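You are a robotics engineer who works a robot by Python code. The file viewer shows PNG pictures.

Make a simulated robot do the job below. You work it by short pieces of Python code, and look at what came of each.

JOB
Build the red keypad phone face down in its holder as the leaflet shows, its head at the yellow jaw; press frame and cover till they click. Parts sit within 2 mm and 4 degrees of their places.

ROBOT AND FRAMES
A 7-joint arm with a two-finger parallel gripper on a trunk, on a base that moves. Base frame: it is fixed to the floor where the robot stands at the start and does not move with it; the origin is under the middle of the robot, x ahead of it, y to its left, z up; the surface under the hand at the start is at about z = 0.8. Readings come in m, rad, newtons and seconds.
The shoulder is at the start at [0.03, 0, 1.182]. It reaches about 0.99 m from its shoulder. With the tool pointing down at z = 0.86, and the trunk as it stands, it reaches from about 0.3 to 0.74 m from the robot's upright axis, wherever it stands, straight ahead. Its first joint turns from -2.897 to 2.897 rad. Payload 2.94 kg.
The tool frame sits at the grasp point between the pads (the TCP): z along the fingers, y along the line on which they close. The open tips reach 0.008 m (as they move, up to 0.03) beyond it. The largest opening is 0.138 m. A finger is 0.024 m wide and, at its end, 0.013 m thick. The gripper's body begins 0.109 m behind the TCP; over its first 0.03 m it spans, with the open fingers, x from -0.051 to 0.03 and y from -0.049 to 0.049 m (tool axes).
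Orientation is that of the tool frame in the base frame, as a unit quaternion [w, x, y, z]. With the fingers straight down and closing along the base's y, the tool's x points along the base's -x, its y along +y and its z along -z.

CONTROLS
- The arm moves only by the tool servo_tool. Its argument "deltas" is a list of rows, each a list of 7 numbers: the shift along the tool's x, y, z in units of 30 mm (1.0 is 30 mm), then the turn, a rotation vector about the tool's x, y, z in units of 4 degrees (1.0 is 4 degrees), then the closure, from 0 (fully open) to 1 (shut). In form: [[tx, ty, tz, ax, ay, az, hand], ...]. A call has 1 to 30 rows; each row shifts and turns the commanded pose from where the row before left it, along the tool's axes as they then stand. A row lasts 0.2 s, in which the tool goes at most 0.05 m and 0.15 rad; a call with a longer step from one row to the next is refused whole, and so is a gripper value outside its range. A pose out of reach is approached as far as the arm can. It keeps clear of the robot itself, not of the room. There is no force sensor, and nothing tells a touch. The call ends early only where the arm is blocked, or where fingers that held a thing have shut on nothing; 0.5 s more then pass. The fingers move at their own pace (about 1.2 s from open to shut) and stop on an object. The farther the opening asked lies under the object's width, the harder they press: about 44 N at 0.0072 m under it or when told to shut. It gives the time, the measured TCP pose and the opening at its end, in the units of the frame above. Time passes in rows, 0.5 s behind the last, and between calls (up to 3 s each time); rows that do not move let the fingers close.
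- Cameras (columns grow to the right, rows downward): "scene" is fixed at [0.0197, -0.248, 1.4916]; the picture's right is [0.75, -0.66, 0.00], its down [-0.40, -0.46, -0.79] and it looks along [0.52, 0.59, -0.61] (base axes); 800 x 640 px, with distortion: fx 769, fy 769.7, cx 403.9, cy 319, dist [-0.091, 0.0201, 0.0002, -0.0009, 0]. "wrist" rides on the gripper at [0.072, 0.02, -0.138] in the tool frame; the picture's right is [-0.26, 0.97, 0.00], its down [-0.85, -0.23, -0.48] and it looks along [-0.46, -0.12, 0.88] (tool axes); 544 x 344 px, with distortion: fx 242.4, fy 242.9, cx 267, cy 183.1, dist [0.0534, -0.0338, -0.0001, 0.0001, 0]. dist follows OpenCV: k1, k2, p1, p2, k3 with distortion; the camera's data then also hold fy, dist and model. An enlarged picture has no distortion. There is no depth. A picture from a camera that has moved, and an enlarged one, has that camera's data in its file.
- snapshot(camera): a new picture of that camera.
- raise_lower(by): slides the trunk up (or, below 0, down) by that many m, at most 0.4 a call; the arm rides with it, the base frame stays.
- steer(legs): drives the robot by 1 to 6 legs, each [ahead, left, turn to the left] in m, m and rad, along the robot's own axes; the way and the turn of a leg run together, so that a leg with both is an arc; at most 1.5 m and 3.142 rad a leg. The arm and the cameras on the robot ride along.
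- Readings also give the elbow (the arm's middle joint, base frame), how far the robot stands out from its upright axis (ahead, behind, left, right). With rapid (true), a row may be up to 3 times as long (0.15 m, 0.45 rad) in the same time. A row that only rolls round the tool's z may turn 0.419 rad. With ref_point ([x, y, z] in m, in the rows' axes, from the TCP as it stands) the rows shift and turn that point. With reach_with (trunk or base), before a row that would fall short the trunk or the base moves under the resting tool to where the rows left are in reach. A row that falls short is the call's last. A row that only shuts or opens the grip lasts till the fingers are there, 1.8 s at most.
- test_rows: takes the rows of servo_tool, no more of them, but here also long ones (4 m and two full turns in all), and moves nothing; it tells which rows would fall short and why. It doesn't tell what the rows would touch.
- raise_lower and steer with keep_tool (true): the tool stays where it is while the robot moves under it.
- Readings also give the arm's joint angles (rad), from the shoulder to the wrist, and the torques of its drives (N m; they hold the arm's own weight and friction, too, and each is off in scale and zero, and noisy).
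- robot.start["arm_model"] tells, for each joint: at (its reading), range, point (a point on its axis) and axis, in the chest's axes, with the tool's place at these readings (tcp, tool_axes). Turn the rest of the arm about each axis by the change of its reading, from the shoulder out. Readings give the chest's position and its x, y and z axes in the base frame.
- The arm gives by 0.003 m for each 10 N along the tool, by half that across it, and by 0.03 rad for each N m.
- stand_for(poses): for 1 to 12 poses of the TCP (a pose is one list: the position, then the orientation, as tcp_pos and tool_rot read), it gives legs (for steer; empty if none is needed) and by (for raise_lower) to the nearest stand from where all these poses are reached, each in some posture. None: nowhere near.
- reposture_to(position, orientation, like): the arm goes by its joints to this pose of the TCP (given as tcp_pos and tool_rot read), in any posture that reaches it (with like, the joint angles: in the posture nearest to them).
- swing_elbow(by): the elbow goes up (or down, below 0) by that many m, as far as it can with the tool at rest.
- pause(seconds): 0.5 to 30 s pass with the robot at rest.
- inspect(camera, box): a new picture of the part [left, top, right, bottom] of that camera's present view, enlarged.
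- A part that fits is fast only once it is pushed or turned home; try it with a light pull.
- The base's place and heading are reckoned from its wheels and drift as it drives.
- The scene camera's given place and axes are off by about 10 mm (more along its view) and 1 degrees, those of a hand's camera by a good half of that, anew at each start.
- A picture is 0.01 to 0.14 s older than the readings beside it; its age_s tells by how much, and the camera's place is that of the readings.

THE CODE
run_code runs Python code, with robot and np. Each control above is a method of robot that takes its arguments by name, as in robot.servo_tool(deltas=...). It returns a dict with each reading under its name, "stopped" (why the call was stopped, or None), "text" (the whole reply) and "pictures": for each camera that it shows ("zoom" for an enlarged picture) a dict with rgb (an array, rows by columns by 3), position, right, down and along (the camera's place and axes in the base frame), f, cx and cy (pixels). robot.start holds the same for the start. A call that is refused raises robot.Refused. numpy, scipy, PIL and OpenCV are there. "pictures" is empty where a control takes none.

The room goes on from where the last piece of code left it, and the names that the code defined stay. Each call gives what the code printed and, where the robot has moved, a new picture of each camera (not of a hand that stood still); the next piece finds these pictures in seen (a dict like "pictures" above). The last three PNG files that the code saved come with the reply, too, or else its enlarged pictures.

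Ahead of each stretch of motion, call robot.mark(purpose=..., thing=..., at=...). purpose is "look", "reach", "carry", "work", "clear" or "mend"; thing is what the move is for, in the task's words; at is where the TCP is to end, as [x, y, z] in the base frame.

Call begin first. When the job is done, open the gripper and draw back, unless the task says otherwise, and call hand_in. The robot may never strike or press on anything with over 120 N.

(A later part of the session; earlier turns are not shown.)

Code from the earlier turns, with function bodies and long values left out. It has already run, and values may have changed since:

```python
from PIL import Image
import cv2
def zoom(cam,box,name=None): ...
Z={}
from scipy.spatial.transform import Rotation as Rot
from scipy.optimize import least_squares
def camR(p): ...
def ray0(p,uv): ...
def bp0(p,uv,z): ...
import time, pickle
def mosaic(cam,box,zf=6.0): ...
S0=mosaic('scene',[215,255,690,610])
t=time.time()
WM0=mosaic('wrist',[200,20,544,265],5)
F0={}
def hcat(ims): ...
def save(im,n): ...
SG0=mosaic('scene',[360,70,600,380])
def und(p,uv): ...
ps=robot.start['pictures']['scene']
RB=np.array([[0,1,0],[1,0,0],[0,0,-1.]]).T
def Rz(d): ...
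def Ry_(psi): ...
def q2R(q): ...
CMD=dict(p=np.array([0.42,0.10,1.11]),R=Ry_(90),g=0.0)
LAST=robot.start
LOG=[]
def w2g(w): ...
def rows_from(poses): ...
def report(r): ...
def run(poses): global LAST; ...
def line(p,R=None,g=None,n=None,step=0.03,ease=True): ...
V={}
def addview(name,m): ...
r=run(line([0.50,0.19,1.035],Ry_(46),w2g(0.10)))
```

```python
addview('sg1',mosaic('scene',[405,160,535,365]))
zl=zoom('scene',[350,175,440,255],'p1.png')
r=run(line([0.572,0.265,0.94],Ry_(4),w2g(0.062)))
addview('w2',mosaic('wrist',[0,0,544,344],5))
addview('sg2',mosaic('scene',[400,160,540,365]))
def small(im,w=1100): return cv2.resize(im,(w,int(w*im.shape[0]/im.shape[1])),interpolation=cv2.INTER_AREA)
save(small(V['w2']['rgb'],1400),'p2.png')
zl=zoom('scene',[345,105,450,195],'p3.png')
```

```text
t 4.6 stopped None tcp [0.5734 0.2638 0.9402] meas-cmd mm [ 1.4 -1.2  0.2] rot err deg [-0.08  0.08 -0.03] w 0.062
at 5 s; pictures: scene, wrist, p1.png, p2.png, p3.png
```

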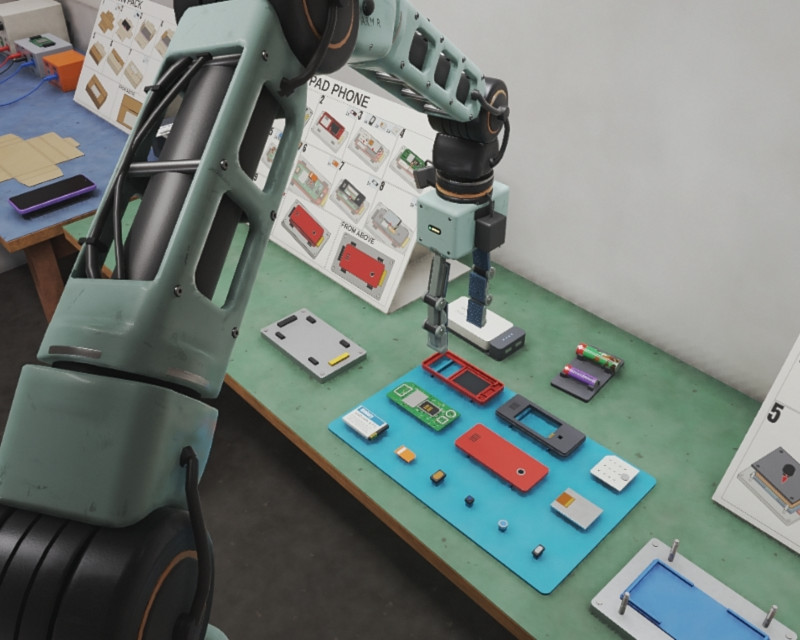

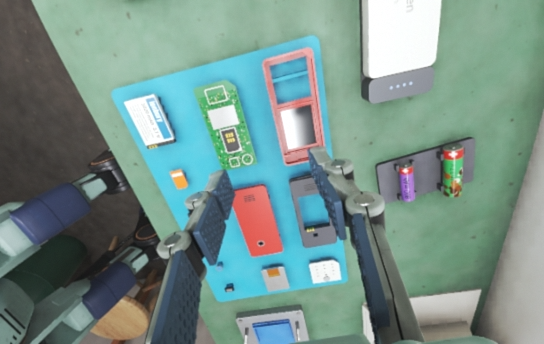

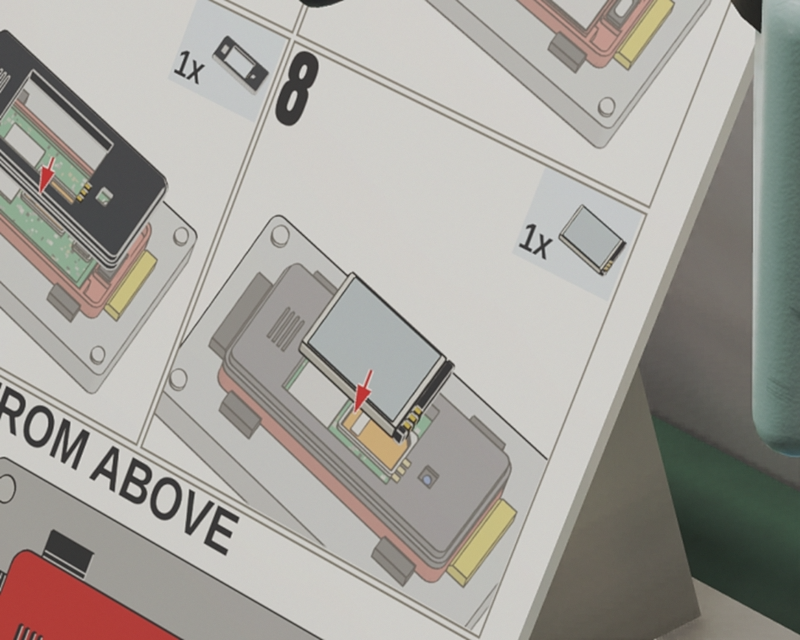

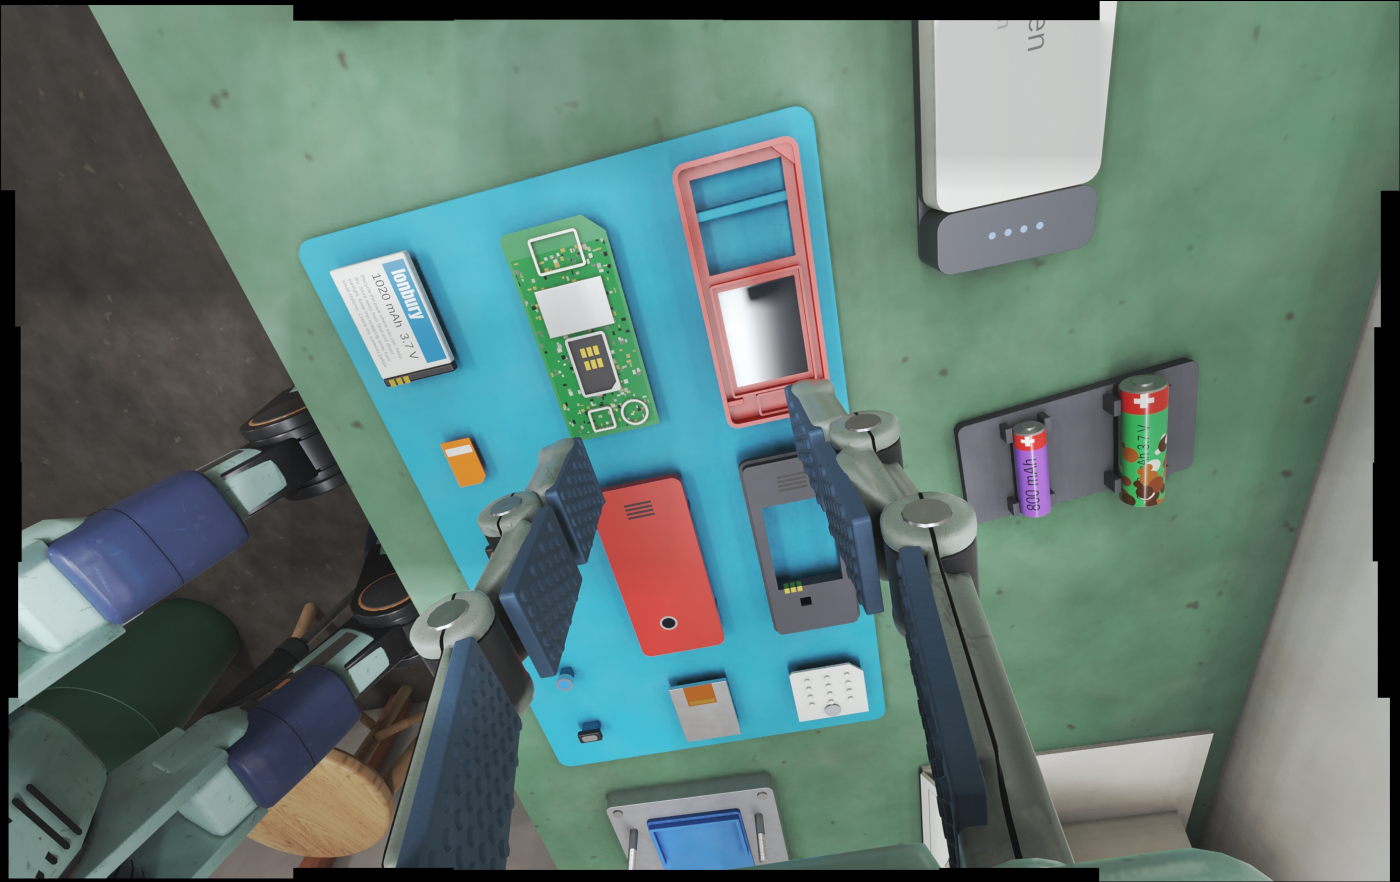

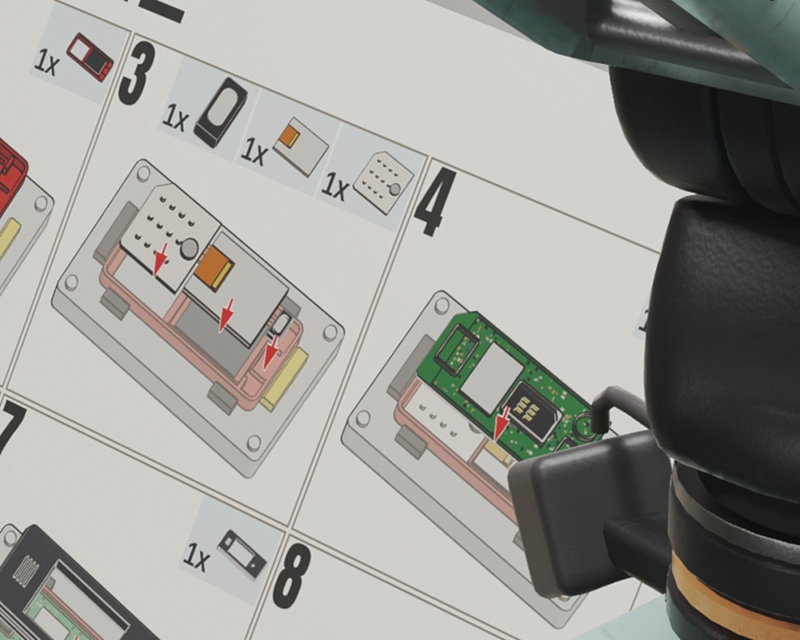

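```python
# nominal hand-eye
Rs=[];ts=[]
for k in ['w0','w1','w2']:
    v=V[k]; Rt=q2R(v['q']); Rs.append(Rt.T@camR(v)); ts.append(camR(v).T@(v['position']-v['tcp'])); print(Rs[-1].T.ravel(),ts[-1])
Rhe0=Rot.from_matrix(Rs).mean().as_matrix()
al=Rhe0[:,2]; rt=np.cross([0,0,1.],-al); rt/=np.linalg.norm(rt); rt*=np.sign(rt@Rhe0[:,0]); Rhe0=np.array([rt,np.cross(al,rt),al]).T
the0=Rhe0@np.mean(ts,0); print(Rhe0.T,the0)
CAL=dict(s=np.zeros(6),he=np.zeros(6),fs=1.,fw=1.); DV={}
def rv2R(r): return cv2.Rodrigues(np.asarray(r,float))[0]
def toolpose(v,d=None):
    d=DV.get(v['stop'],np.zeros(6)) if d is None else d
    if 'Rn' not in v: v['Rn']=camR(v)
    return v['tcp']+d[:3], rv2R(d[3:])@v['Rn']@Rhe0.T
def campose(v,cal=None,d=None):
    cal=CAL if cal is None else cal
    if 'Rn' not in v: v['Rn']=camR(v)
    if v['cam']=='scene': return v['position']+cal['s'][:3], rv2R(cal['s'][3:])@v['Rn'], v['f']*cal['fs']
    p,R=toolpose(v,d); return p+R@(the0+cal['he'][:3]), R@rv2R(cal['he'][3:])@Rhe0, v['f']*cal['fw']
def proj(v,P,cp=None):
    o,R,f=campose(v) if cp is None else cp
    X=(np.asarray(P,float)-o)@R
    return np.stack([v['cx']+f*X[...,0]/X[...,2],v['cy']+f*X[...,1]/X[...,2]],-1)
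def ray(v,uv):
    o,R,f=campose(v); d=R@np.array([(uv[0]-v['cx'])/f,(uv[1]-v['cy'])/f,1.]); return o,d/np.linalg.norm(d)
def bp(v,uv,z):
    o,d=ray(v,uv); return o+d*(z-o[2])/d[2]
def ortho(v,c,hx,hy,res,yaw=0):
    # image columns: +x(local), rows: -y(local)
    xs=np.arange(-round(hx/res),round(hx/res)+1)*res; ys=np.arange(round(hy/res),-round(hy/res)-1,-1)*res
    X,Y=np.meshgrid(xs,ys); P=np.stack([X,Y,0*X],-1)@Rz(yaw).T+np.array(c)
    uv=proj(v,P).astype(np.float32)
    return cv2.remap(v['rgb'],uv[...,0],uv[...,1],cv2.INTER_CUBIC)
ims=[ortho(V[k],[0.55,0.25,0.812],0.19,0.32,0.0005) for k in ['s0','w0','w1','w2']]
save(hcat(ims[:2]),'p1.png'); save(hcat(ims[2:]),'p2.png')
```

```text
[-0.2645  0.9644 -0.0002 -0.8477 -0.2326 -0.4768 -0.4599 -0.1259  0.879 ] [ 0.0017  0.0006 -0.1559]
[-0.261   0.9653 -0.0002 -0.8491 -0.2297 -0.4757 -0.4593 -0.124   0.8796] [ 0.001  -0.0004 -0.1568]
[-0.2622  0.965   0.0017 -0.8488 -0.2298 -0.4761 -0.4591 -0.1263  0.8794] [-0.0009 -0.0019 -0.1588]
[[-0.2633  0.9647  0.    ]
 [-0.8483 -0.2316 -0.4762]
 [-0.4594 -0.1254  0.8793]] [ 0.0725  0.0204 -0.1379]
at 5 s; pictures: p1.png, p2.png
```

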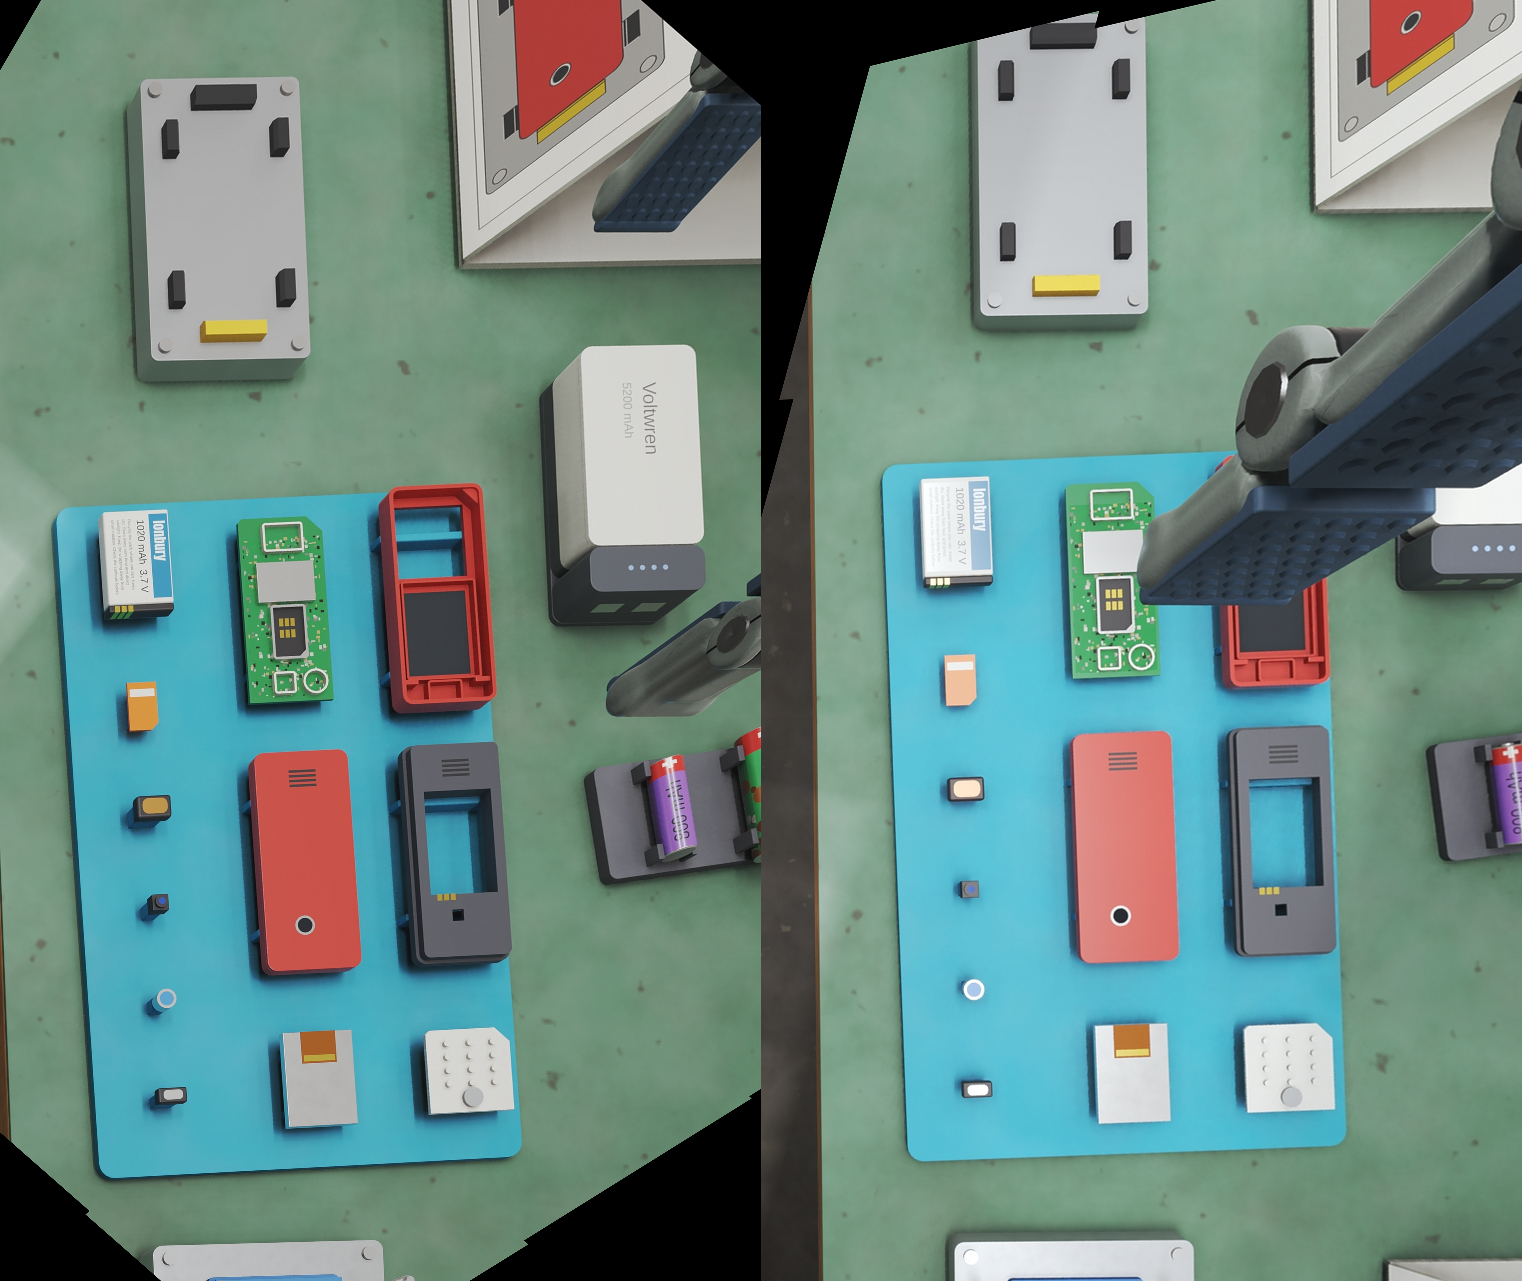

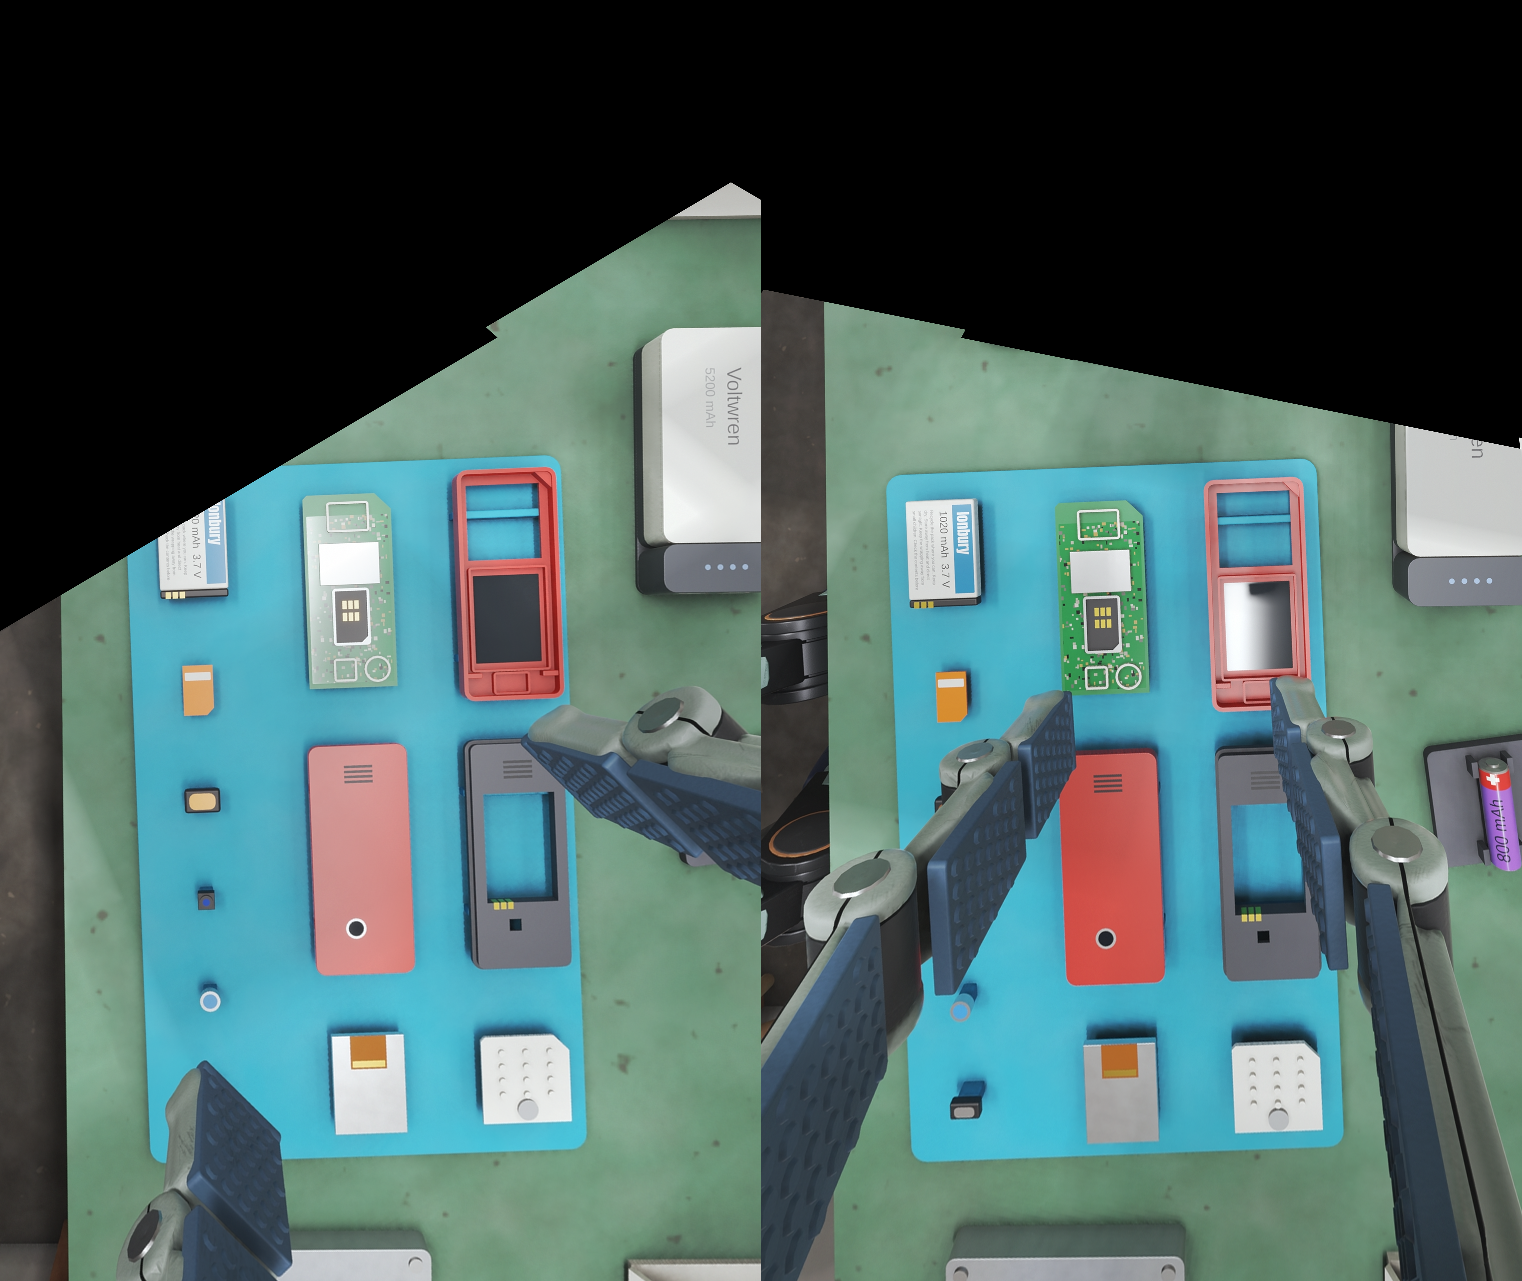

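```python
the0=np.array([0.072,0.0197,-0.138])
for k in ['w0','w1','w2']:
    v=V[k]; R=camR(v)@Rhe0.T; p=v['position']-R@the0
    print(k,'cam-derived minus cmd',(p-v['cmd'][0])*1000,'reading minus cmd',(v['tcp']-v['cmd'][0])*1000,np.degrees(Rot.from_matrix(R@v['cmd'][1].T).as_rotvec()),np.degrees(Rot.from_matrix(q2R(v['q'])@v['cmd'][1].T).as_rotvec()))
def o2w(px,off=0): return np.array([0.55+(px[0]-off-380)*0.0005,0.25-(px[1]-640)*0.0005,0.812])
man={'s0':(0,dict(lens=(305,925),vib=(166,998),ear=(173,1095),sim=(142,692),disc=(473,1097),cont=(287,628),dots=(648,567),sc1=(164,345),sc2=(297,343),sc3=(287,88))),
'w0':(761,dict(lens=(1121,915),vib=(973,989),ear=(977,1089),sim=(960,666),disc=(1291,1096),cont=(1114,599),dots=(1493,548),sc1=(994,300),sc2=(1134,299),sc3=(1131,26))),
'w1':(0,dict(lens=(356,928),vib=(210,1001),sim=(198,676),disc=(527,1109),cont=(351,610),dots=(726,567))),
'w2':(761,dict(lens=(1105,938),vib=(960,1011),ear=(965,1112),sim=(951,683),disc=(1278,1120),cont=(1102,617),dots=(1470,581)))}
OBS={}; PT={}
for k,(off,d) in man.items():
    for n,px in d.items():
        OBS[(k,n)]=proj(V[k],o2w(px,off)); 
        if k!='s0': PT[n]=o2w(px,off)
# tool pose is now modelled as commanded pose + correction
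def toolpose(v,d=None):
    d=DV.get(v['stop'],np.zeros(6)) if d is None else d
    return v['cmd'][0]+d[:3], rv2R(d[3:])@v['cmd'][1]
def readings_d(v):
    R=camR(v)@Rhe0.T; p=v['position']-R@the0
    a=np.r_[p-v['cmd'][0],Rot.from_matrix(R@v['cmd'][1].T).as_rotvec()]
    b=np.r_[v['tcp']-v['cmd'][0],Rot.from_matrix(q2R(v['q'])@v['cmd'][1].T).as_rotvec()]
    return a,b
from scipy.sparse import lil_matrix
def BA(sig=1.0,freef=False,table=None,verbose=True):
    names=[n for n in PT if sum((k,n) in OBS for k in V)>=2]; idx={n:i for i,n in enumerate(names)}
    vs=[k for k in V if any((k,n) in OBS for n in names)]
    stops=sorted({V[k]['stop'] for k in vs if V[k]['cam']=='wrist'}); sv={V[k]['stop']:k for k in vs if V[k]['cam']=='wrist'}
    rd={s:np.mean(readings_d(V[sv[s]]),0) for s in stops}
    ob={k:(np.array([idx[n] for n in names if (k,n) in OBS]),np.array([OBS[(k,n)] for n in names if (k,n) in OBS])) for k in vs}
    tb=[idx[n] for n in names if n.startswith('T')]
    x0=np.r_[CAL['s'],CAL['he'],CAL['fs']-1,CAL['fw']-1,np.concatenate([DV.get(s,np.zeros(6)) for s in stops]),np.concatenate([PT[n] for n in names])]
    def unpack(x):
        cal=dict(s=x[:6],he=x[6:12],fs=1+x[12],fw=1+x[13]); D={s:x[14+6*i:20+6*i] for i,s in enumerate(stops)}; P=x[14+6*len(stops):].reshape(-1,3); return cal,D,P
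    def f(x,det=False):
        cal,D,P=unpack(x); r=[];dd={}
        for k in vs:
            v=V[k]; e=proj(v,P[ob[k][0]],campose(v,cal,D.get(v['stop'])))-ob[k][1]; dd[k]=e
            e=e/sig; nn=np.linalg.norm(e,axis=1,keepdims=True); r.append((e*np.sqrt(np.log1p((nn/2)**2)*4+1e-18)/(nn+1e-9)).ravel())
        if det: return dd
        r+= [cal['s']/np.array([.012]*3+[.018]*3),cal['he']/np.array([.006]*3+[.01]*3),x[12:14]/(0.01 if freef else 1e-5)]
        for s in stops: r.append((D[s]-rd[s])/np.array([.0006]*3+[.002]*3))
        if len(tb)>3: r.append((P[tb,2]-P[tb,2].mean())/0.0001)
        return np.concatenate(r)
    s=least_squares(f,x0,x_scale=1e-3,method='lm' )
    cal,D,P=unpack(s.x); CAL.update(cal); DV.update(D)
    for n in names: PT[n]=P[idx[n]].copy()
    dd=f(s.x,True)
    if verbose:
        print('scene',CAL['s'][:3]*1000,np.degrees(CAL['s'][3:]),'he',CAL['he'][:3]*1000,np.degrees(CAL['he'][3:]),CAL['fs'],CAL['fw'],'cost',s.cost)
        for k in vs: print(k,len(dd[k]),'med px',np.median(np.linalg.norm(dd[k],axis=1)).round(2),'max',np.linalg.norm(dd[k],axis=1).max().round(1),(DV[V[k]['stop']][:3]*1000).round(2) if V[k]['cam']=='wrist' else '',np.degrees(DV[V[k]['stop']][3:]).round(2) if V[k]['cam']=='wrist' else '')
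    return {(k,names[i]):np.linalg.norm(e) for k in vs for i,e in zip(ob[k][0],dd[k])}
E=BA(sig=100,verbose=False);E=BA(sig=10,verbose=False);E=BA(sig=1.5)
for n in PT: print(n,PT[n])
```

```text
w0 cam-derived minus cmd [1.2374 1.8621 0.0064] reading minus cmd [-0.1  0.5  0.6] [0.0025 0.0739 0.0446] [0.     0.1146 0.1146]
w1 cam-derived minus cmd [ 1.3089  0.9941 -1.9221] reading minus cmd [ 0.7  0.2 -1.6] [ 0.2454 -0.0777 -0.1668] [ 0.2125 -0.0859 -0.3052]
w2 cam-derived minus cmd [1.0083 1.5488 0.9198] reading minus cmd [ 1.4 -1.2  0.2] [-0.059   0.1715  0.0396] [-0.0838  0.0782 -0.0278]
scene [-4.9705 -7.7755  5.1227] [ 0.9667 -0.7649 -0.8092] he [ 4.4732 -0.0031  1.2732] [ 0.3084  0.1558 -0.1672] 0.9999999959953662 0.9999999996276995 cost 4.702414768406177
s0 10 med px 0.27 max 1.1  
w0 10 med px 0.57 max 0.9 [0.74 1.15 0.2 ] [-0.01  0.09  0.09]
w1 6 med px 0.49 max 0.7 [ 0.71  0.74 -1.75] [ 0.24 -0.05 -0.16]
w2 7 med px 0.61 max 1.0 [1.35 0.08 0.64] [-0.1   0.12 -0.07]
lens [0.532  0.1115 0.8161]
vib [0.4601 0.0748 0.8153]
ear [0.4625 0.0251 0.8151]
sim [0.4537 0.235  0.8121]
disc [0.6167 0.0225 0.8156]
cont [0.5295 0.268  0.8125]
dots [0.7063 0.2889 0.8248]
sc1 [0.4692 0.4157 0.8126]
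sc2 [0.538  0.4159 0.8134]
sc3 [0.5351 0.5484 0.815 ]
at 5 s; pictures: none, as the robot has not moved
```

```python
from scipy import ndimage as ndi
def feat(im,s=1.5):
    a=np.log(im.astype(np.float32)+20); a=cv2.GaussianBlur(a,(0,0),s)
    gx=cv2.Sobel(a,cv2.CV_32F,1,0); gy=cv2.Sobel(a,cv2.CV_32F,0,1); return np.sqrt((gx**2+gy**2).sum(-1))
def featT(im):
    a=np.log(im[...,1].astype(np.float32)+10); return cv2.GaussianBlur(a,(0,0),2.5)-cv2.GaussianBlur(a,(0,0),14)
def peak(c):
    j,i=np.unravel_index(np.argmax(c),c.shape)
    if not(0<j<c.shape[0]-1 and 0<i<c.shape[1]-1): return None
    dx=(c[j,i-1]-c[j,i+1])/(2*(c[j,i-1]-2*c[j,i]+c[j,i+1])); dy=(c[j-1,i]-c[j+1,i])/(2*(c[j-1,i]-2*c[j,i]+c[j+1,i]))
    return i+dx-(c.shape[1]-1)/2,j+dy-(c.shape[0]-1)/2,c[j,i]
RAD={};REF={}
def inside(v,P,m=0):
    o,R,f=campose(v)
    if (np.asarray(P)-o)@R[:,2]<0.02: return False
    u=proj(v,P); h,w=v['rgb'].shape[:2]
    return m<=u[0]<w-1-m and m<=u[1]<h-1-m and v['valid'][int(u[1]),int(u[0])]
def match(n,k,search=0.003):
    P=PT[n]; r=RAD[n]; v=V[k]; res=0.00015 if n.startswith('T') else 0.0001
    if not all(inside(v,P+np.array([a*r,b*r,0])) for a in(-1,1) for b in(-1,1)): return None
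    Pr=bp(V[REF[n]],OBS[(REF[n],n)],P[2])
    ff=featT if n.startswith('T') else (lambda im:cv2.GaussianBlur(cv2.cvtColor(im,cv2.COLOR_RGB2GRAY).astype(np.float32),(0,0),1.5)-cv2.GaussianBlur(cv2.cvtColor(im,cv2.COLOR_RGB2GRAY).astype(np.float32),(0,0),5)) if n.startswith('G') else (lambda im:feat(im,2.0))
    m=int(round(0.002/res)); a=ff(ortho(V[REF[n]],Pr,r+m*res,r+m*res,res))[m:-m,m:-m]; ms=int(round(search/res)); b=ff(ortho(v,P,r+(ms+m)*res,r+(ms+m)*res,res))[m:-m,m:-m]
    pk=peak(cv2.matchTemplate(b,a,cv2.TM_CCOEFF_NORMED))
    if pk is None: return None
    return proj(v,P+np.array([pk[0]*res,-pk[1]*res,0])),pk[2]
# table spots
zt=0.8
O=ortho(V['s0'],[0.58,0.27,zt],0.2,0.36,0.0003); a=np.log(O[...,1].astype(np.float32)+10); d=cv2.GaussianBlur(a,(0,0),9)-cv2.GaussianBlur(a,(0,0),2.5)
hsv=cv2.cvtColor(cv2.medianBlur(O,31),cv2.COLOR_RGB2HSV); tm=(hsv[...,0]>50)&(hsv[...,0]<78)&(hsv[...,1]>30)&(hsv[...,1]<90)&(hsv[...,2]>115); tm=ndi.binary_erosion(tm,iterations=28)
js,is_=np.nonzero((d==ndi.maximum_filter(d,31))&(d>0.035)&tm)
for c,(j,i) in enumerate(zip(js,is_)):
    n='T%d'%c; PT[n]=np.array([0.58+(i-(O.shape[1]-1)/2)*0.0003,0.27-(j-(O.shape[0]-1)/2)*0.0003,zt]); OBS[('s0',n)]=proj(V['s0'],PT[n]); RAD[n]=0.0051; REF[n]='s0'
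print(len(js))
for n,r in dict(lens=.006,vib=.0042,ear=.0045,sim=.005,disc=.006,cont=.0065,dots=.008,sc1=.004,sc2=.004,sc3=.004).items(): RAD[n]=r;REF[n]='s0'
for n in ['vib','ear','disc','sc1','sc2','sc3','sim']:
    PT.pop(n)
sc=2929/1200
for n,px,z,r in [('Gcg',(650,452),.816,.008),('Gfg',(748,374),.818,.008),('Glcd',(884,612),.813,.010),('Gb1',(385,392),.816,.006),('Gb2',(403,417),.816,.008),('Gpc1',(563,372),.812,.0035),('Gpc2',(485,382),.812,.004),('Gpc3',(560,420),.812,.003),('Gpc4',(476,336),.812,.004),('Gpc5',(530,400),.812,.004),('Gvolt',(640,146),.825,.012)]:
    OBS[('s0',n)]=np.array(px)*sc; PT[n]=bp(V['s0'],OBS[('s0',n)],z); RAD[n]=r; REF[n]='s0'
def rematch(ks,search,thr=0.7):
    for k in ks:
        for n in list(PT):
            if k==REF[n]: continue
            m=match(n,k,search); OBS.pop((k,n),None)
            if m is not None and m[1]>(thr+0.1 if n.startswith('T') else thr): OBS[(k,n)]=m[0]
t=time.time()
for it,srch in enumerate([0.004,0.002]):
    rematch(['w0','w1','w2'],srch); E=BA(sig=0.5)
    for key,e in E.items():
        if e>2.5 and key[0]!='s0': OBS.pop(key)
E=BA(sig=0.4)
print(time.time()-t)
for n in PT:
    if sum((k,n) in OBS for k in V)>=2 and not n.startswith('T'): print(n,PT[n],[ (k,round(E[(k,n)],1)) for k in V if (k,n) in E])
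zs=[PT[n][2] for n in PT if n.startswith('T') and sum((k,n) in OBS for k in V)>=2]; print(len(zs),np.mean(zs),np.std(zs))
```

```text
41
scene [-9.599  -9.462   9.0066] [ 0.9164 -0.6696 -0.904 ] he [ 6.3717 -0.0183  2.2469] [ 0.1803  0.2112 -0.146 ] 0.9999999985275168 1.000000038574408 cost 7.6038154202170025
s0 49 med px 0.08 max 0.3  
w0 44 med px 0.1 max 0.3 [ 0.58  1.12 -0.08] [0.04 0.04 0.07]
w1 30 med px 0.08 max 0.3 [ 0.99  0.65 -1.56] [ 0.24  0.   -0.16]
w2 28 med px 0.07 max 0.2 [1.23 0.2  0.72] [-0.08  0.12 -0.05]
scene [-9.6054 -9.5084  8.9964] [ 0.9175 -0.6708 -0.9007] he [ 6.3923 -0.0416  2.2415] [ 0.179   0.2096 -0.1499] 1.0000000000827491 1.0000000377107576 cost 7.618798511570885
s0 49 med px 0.08 max 0.3  
w0 44 med px 0.1 max 0.3 [ 0.58  1.13 -0.08] [0.04 0.04 0.07]
w1 31 med px 0.07 max 0.4 [ 0.98  0.65 -1.55] [ 0.24 -0.   -0.16]
w2 28 med px 0.07 max 0.2 [1.24 0.2  0.71] [-0.08  0.12 -0.05]
scene [-9.6793 -9.4898  9.0065] [ 0.9191 -0.6718 -0.9042] he [ 6.4239 -0.0207  2.2285] [ 0.1785  0.2098 -0.146 ] 1.0000000015828778 1.0000000539099474 cost 9.648673544380456
s0 49 med px 0.08 max 0.3  
w0 44 med px 0.09 max 0.3 [ 0.57  1.12 -0.09] [0.04 0.04 0.07]
w1 31 med px 0.08 max 0.3 [ 1.    0.64 -1.54] [ 0.24  0.   -0.16]
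w2 28 med px 0.06 max 0.2 [1.23 0.21 0.71] [-0.08  0.12 -0.05]
2.10180926322937
lens [0.5313 0.1115 0.8129] [('s0', np.float64(0.0)), ('w0', np.float64(0.0)), ('w1', np.float64(0.1)), ('w2', np.float64(0.1))]
cont [0.5287 0.2689 0.8095] [('s0', np.float64(0.0)), ('w0', np.float64(0.1)), ('w1', np.float64(0.1)), ('w2', np.float64(0.0))]
dots [0.7074 0.2903 0.8212] [('s0', np.float64(0.2)), ('w0', np.float64(0.2)), ('w1', np.float64(0.1)), ('w2', np.float64(0.2))]
Gcg [0.5319 0.1886 0.8128] [('s0', np.float64(0.0)), ('w0', np.float64(0.1)), ('w1', np.float64(0.1)), ('w2', np.float64(0.1))]
Gfg [0.61   0.1917 0.8152] [('s0', np.float64(0.1)), ('w0', np.float64(0.1)), ('w1', np.float64(0.1)), ('w2', np.float64(0.1))]
Glcd [0.5384 0.0455 0.8111] [('s0', np.float64(0.1)), ('w0', np.float64(0.1)), ('w1', np.float64(0.0)), ('w2', np.float64(0.1))]
Gb1 [0.4604 0.3117 0.8136] [('s0', np.float64(0.1)), ('w0', np.float64(0.1)), ('w1', np.float64(0.2)), ('w2', np.float64(0.1))]
Gb2 [0.4553 0.2912 0.8137] [('s0', np.float64(0.0)), ('w0', np.float64(0.1)), ('w1', np.float64(0.1)), ('w2', np.float64(0.0))]
Gpc1 [0.5433 0.2631 0.8094] [('s0', np.float64(0.1)), ('w0', np.float64(0.1)), ('w1', np.float64(0.1)), ('w2', np.float64(0.0))]
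Gpc2 [0.5073 0.2854 0.8094] [('s0', np.float64(0.0)), ('w0', np.float64(0.0))]
Gpc3 [0.5168 0.2381 0.8094] [('s0', np.float64(0.1)), ('w0', np.float64(0.2)), ('w1', np.float64(0.1)), ('w2', np.float64(0.2))]
Gpc4 [0.5283 0.3156 0.8094] [('s0', np.float64(0.1)), ('w0', np.float64(0.1)), ('w1', np.float64(0.0)), ('w2', np.float64(0.0))]
Gpc5 [0.5155 0.2594 0.8094] [('s0', np.float64(0.3)), ('w0', np.float64(0.2)), ('w1', np.float64(0.3)), ('w2', np.float64(0.1))]
Gvolt [0.7099 0.3667 0.8211] [('s0', np.float64(0.0)), ('w1', np.float64(0.0))]
35 0.7971902031031993 9.778970874199305e-06
at 5 s; pictures: none, as the robot has not moved
```

```python
def ortho_g(v,c,hx,hy,res,yaw=0,tick=5,gamma=1.0):
    im=ortho(v,c,hx,hy,res,yaw).copy(); h,w=im.shape[:2]
    if gamma!=1: im=(255*(im/255.)**gamma).astype(np.uint8)
    for t in range(-int(hx*1000),int(hx*1000)+1):
        x=int(round((w-1)/2+t*0.001/res)); L=9 if t%tick==0 else 4
        cv2.line(im,(x,0),(x,L),(255,255,0),1); cv2.line(im,(x,h-1),(x,h-1-L),(255,255,0),1)
        if t%(2*tick)==0: cv2.putText(im,str(t),(x-8,22),0,0.4,(255,255,0),1)
    for t in range(-int(hy*1000),int(hy*1000)+1):
        y=int(round((h-1)/2-t*0.001/res)); L=9 if t%tick==0 else 4
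        cv2.line(im,(0,y),(L,y),(255,255,0),1); cv2.line(im,(w-1,y),(w-1-L,y),(255,255,0),1)
        if t%(2*tick)==0: cv2.putText(im,str(t),(11,y+4),0,0.4,(255,255,0),1)
    return im
for k,p in Z.items():
    p['cam']='scene'; p['position']=np.array(p['position'])
def zb(n,uv,z): return bp(Z[n],uv,z)
c=np.mean([zb('front',uv,0.8145) for uv in [(245,92),(76,205),(523,490),(694,362)]],0); print(c)
save(hcat([ortho_g(V[k],c,0.028,0.062,0.000125,2.0) for k in ['s0','w1','w2']]),'p1.png')
ch=np.mean([zb('holder',uv,0.810) for uv in [(330,125),(98,243),(445,509),(681,375)]],0); print(ch)
save(hcat([ortho_g(V[k],ch+[0,0,0.003],0.043,0.072,0.000135,1.0,gamma=0.7) for k in ['s0','w0']]),'p2.png')
cf=c
```

```text
[0.6061 0.2826 0.8145]
[0.5027 0.4864 0.81  ]
at 5 s; pictures: p1.png, p2.png
```

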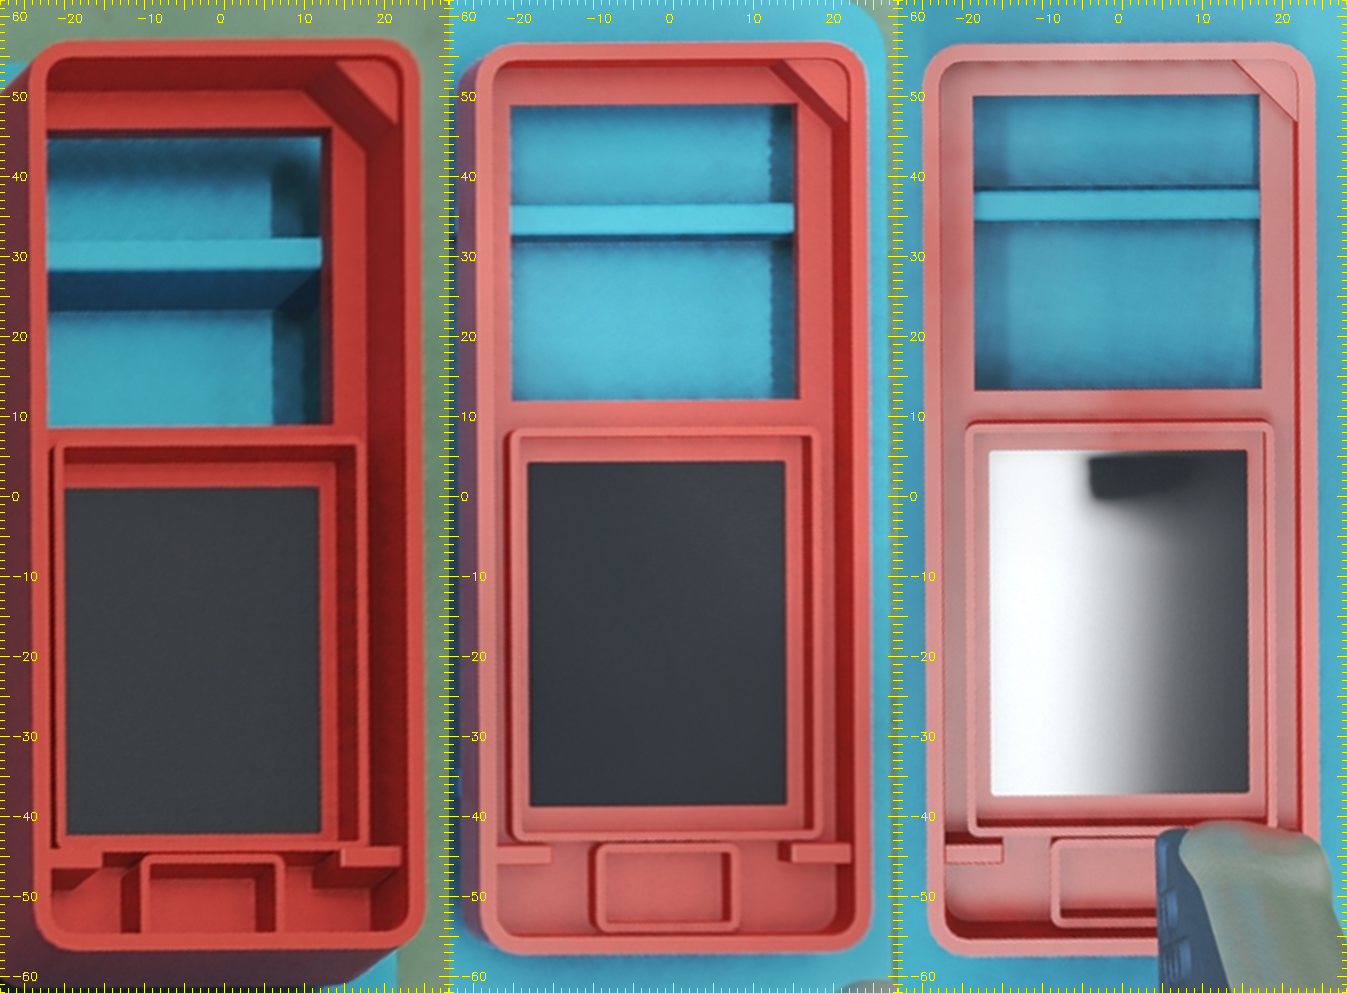

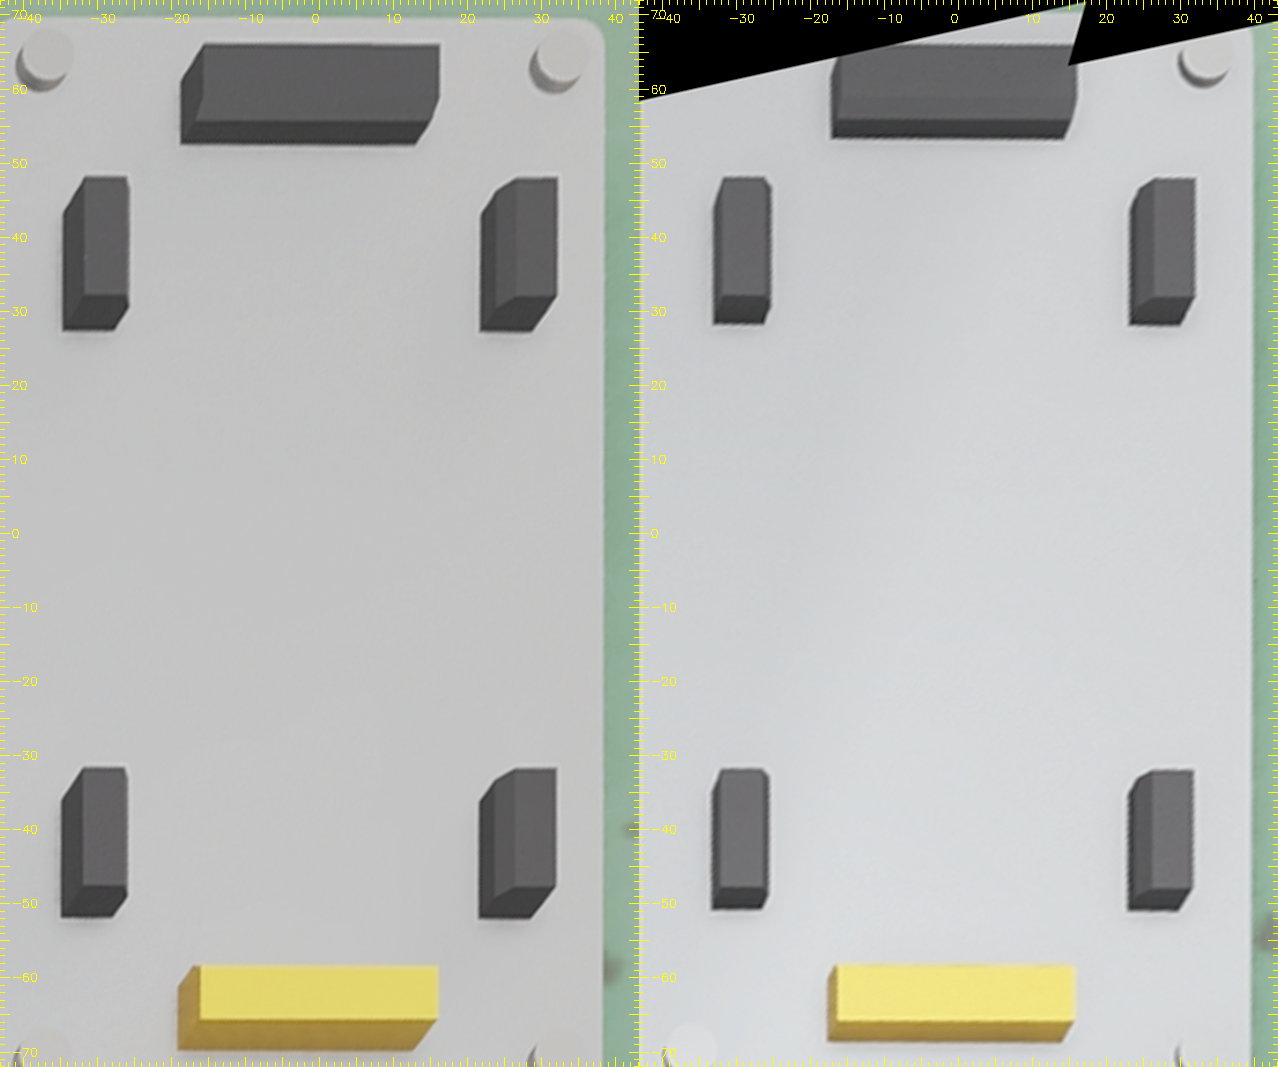

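```python
def plane_g(v,c,ex,ey,hx,hy,res,tick=5,gamma=1.0,off=(0,0)):
    xs=np.arange(-round(hx/res),round(hx/res)+1)*res; ys=np.arange(round(hy/res),-round(hy/res)-1,-1)*res
    X,Y=np.meshgrid(xs+off[0]/1000,ys+off[1]/1000); P=X[...,None]*np.array(ex)+Y[...,None]*np.array(ey)+np.array(c)
    uv=proj(v,P).astype(np.float32); im=cv2.remap(v['rgb'],uv[...,0],uv[...,1],cv2.INTER_CUBIC); h,w=im.shape[:2]
    if gamma!=1: im=(255*(im/255.)**gamma).astype(np.uint8)
    for t in range(-int(hx*1000),int(hx*1000)+1):
        x=int(round((w-1)/2+t*0.001/res)); tt=t+off[0]; L=9 if tt%tick==0 else 4
        cv2.line(im,(x,0),(x,L),(255,255,0),1); cv2.line(im,(x,h-1),(x,h-1-L),(255,255,0),1)
        if tt%tick==0: cv2.putText(im,str(tt),(x-8,22),0,0.4,(255,255,0),1)
    for t in range(-int(hy*1000),int(hy*1000)+1):
        y=int(round((h-1)/2-t*0.001/res)); tt=t+off[1]; L=9 if tt%tick==0 else 4
        cv2.line(im,(0,y),(L,y),(255,255,0),1); cv2.line(im,(w-1,y),(w-1-L,y),(255,255,0),1)
        if tt%tick==0: cv2.putText(im,str(tt),(11,y+4),0,0.4,(255,255,0),1)
    return im
def vcat(ims):
    w=max(i.shape[1] for i in ims); return np.vstack([np.pad(i,((0,0),(0,w-i.shape[1]),(0,0))) for i in ims])
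def padview(k,s,zc):
    v=V[k]; p,R=toolpose(v); return plane_g(v,p+R[:,1]*s*v['w']/2,R[:,0],-R[:,2],0.02,0.014,0.0001,gamma=0.55,off=(0,-zc))
def sideview(k,s,zc,sx):
    v=V[k]; p,R=toolpose(v); return plane_g(v,p+R[:,1]*s*v['w']/2+R[:,0]*sx,R[:,1]*s,-R[:,2],0.02,0.014,0.0001,gamma=0.55,off=(5,-zc))
save(vcat([hcat([padview('w0',1,2),padview('w0',-1,2),padview('sg0',1,2)]),hcat([padview('w1',1,15),padview('w1',-1,15)]),hcat([padview('w2',1,22),padview('w2',-1,22),padview('sg2',1,22)])]),'p1.png')
save(vcat([hcat([sideview('w0',1,2,.012),sideview('sg0',-1,2,-.012),sideview('sg0',1,2,-.012)]),hcat([sideview('w2',1,22,.012),sideview('sg2',-1,22,-.012),sideview('sg2',1,22,-.012)])]),'p2.png')
```

```text
at 5 s; pictures: p1.png, p2.png
```

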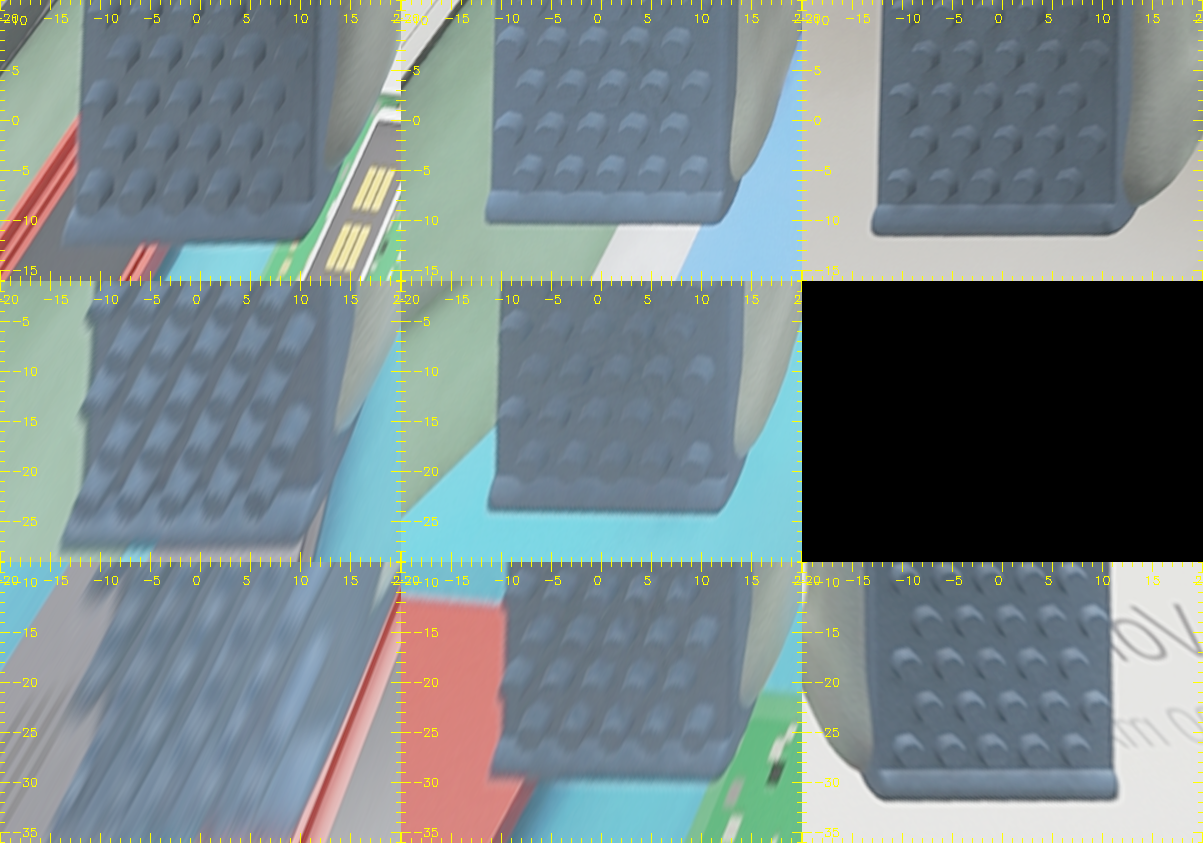

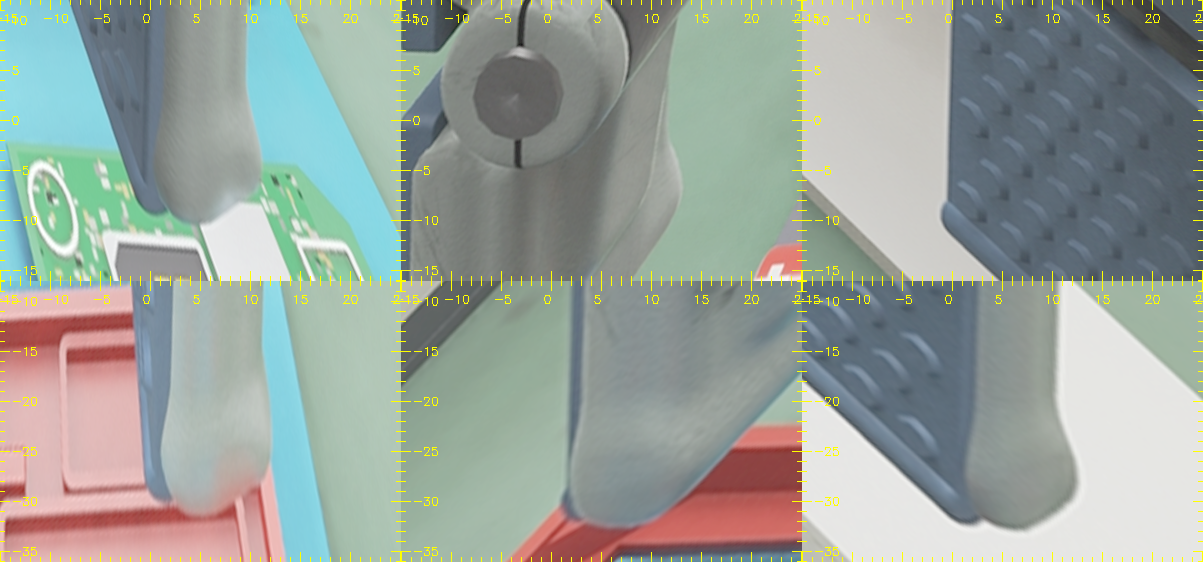

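```python
dz=0.8-0.79719
CAL['s'][2]+=dz; CAL['he'][2]-=dz
for n in PT: PT[n][2]+=dz
cf[2]+=dz; ch[2]+=dz
def sv2(k,sx,zc=0):
    v=V[k]; p,R=toolpose(v); return plane_g(v,p+R[:,0]*sx,R[:,1],-R[:,2],0.09,0.052,0.00025,tick=10,gamma=0.7,off=(0,20))
save(vcat([hcat([sv2('w0',.014),sv2('sg0',.014)]),hcat([sv2('w2',.014),sv2('sg2',-.014)])]),'p1.png')
```

```text
at 5 s; pictures: p1.png
```

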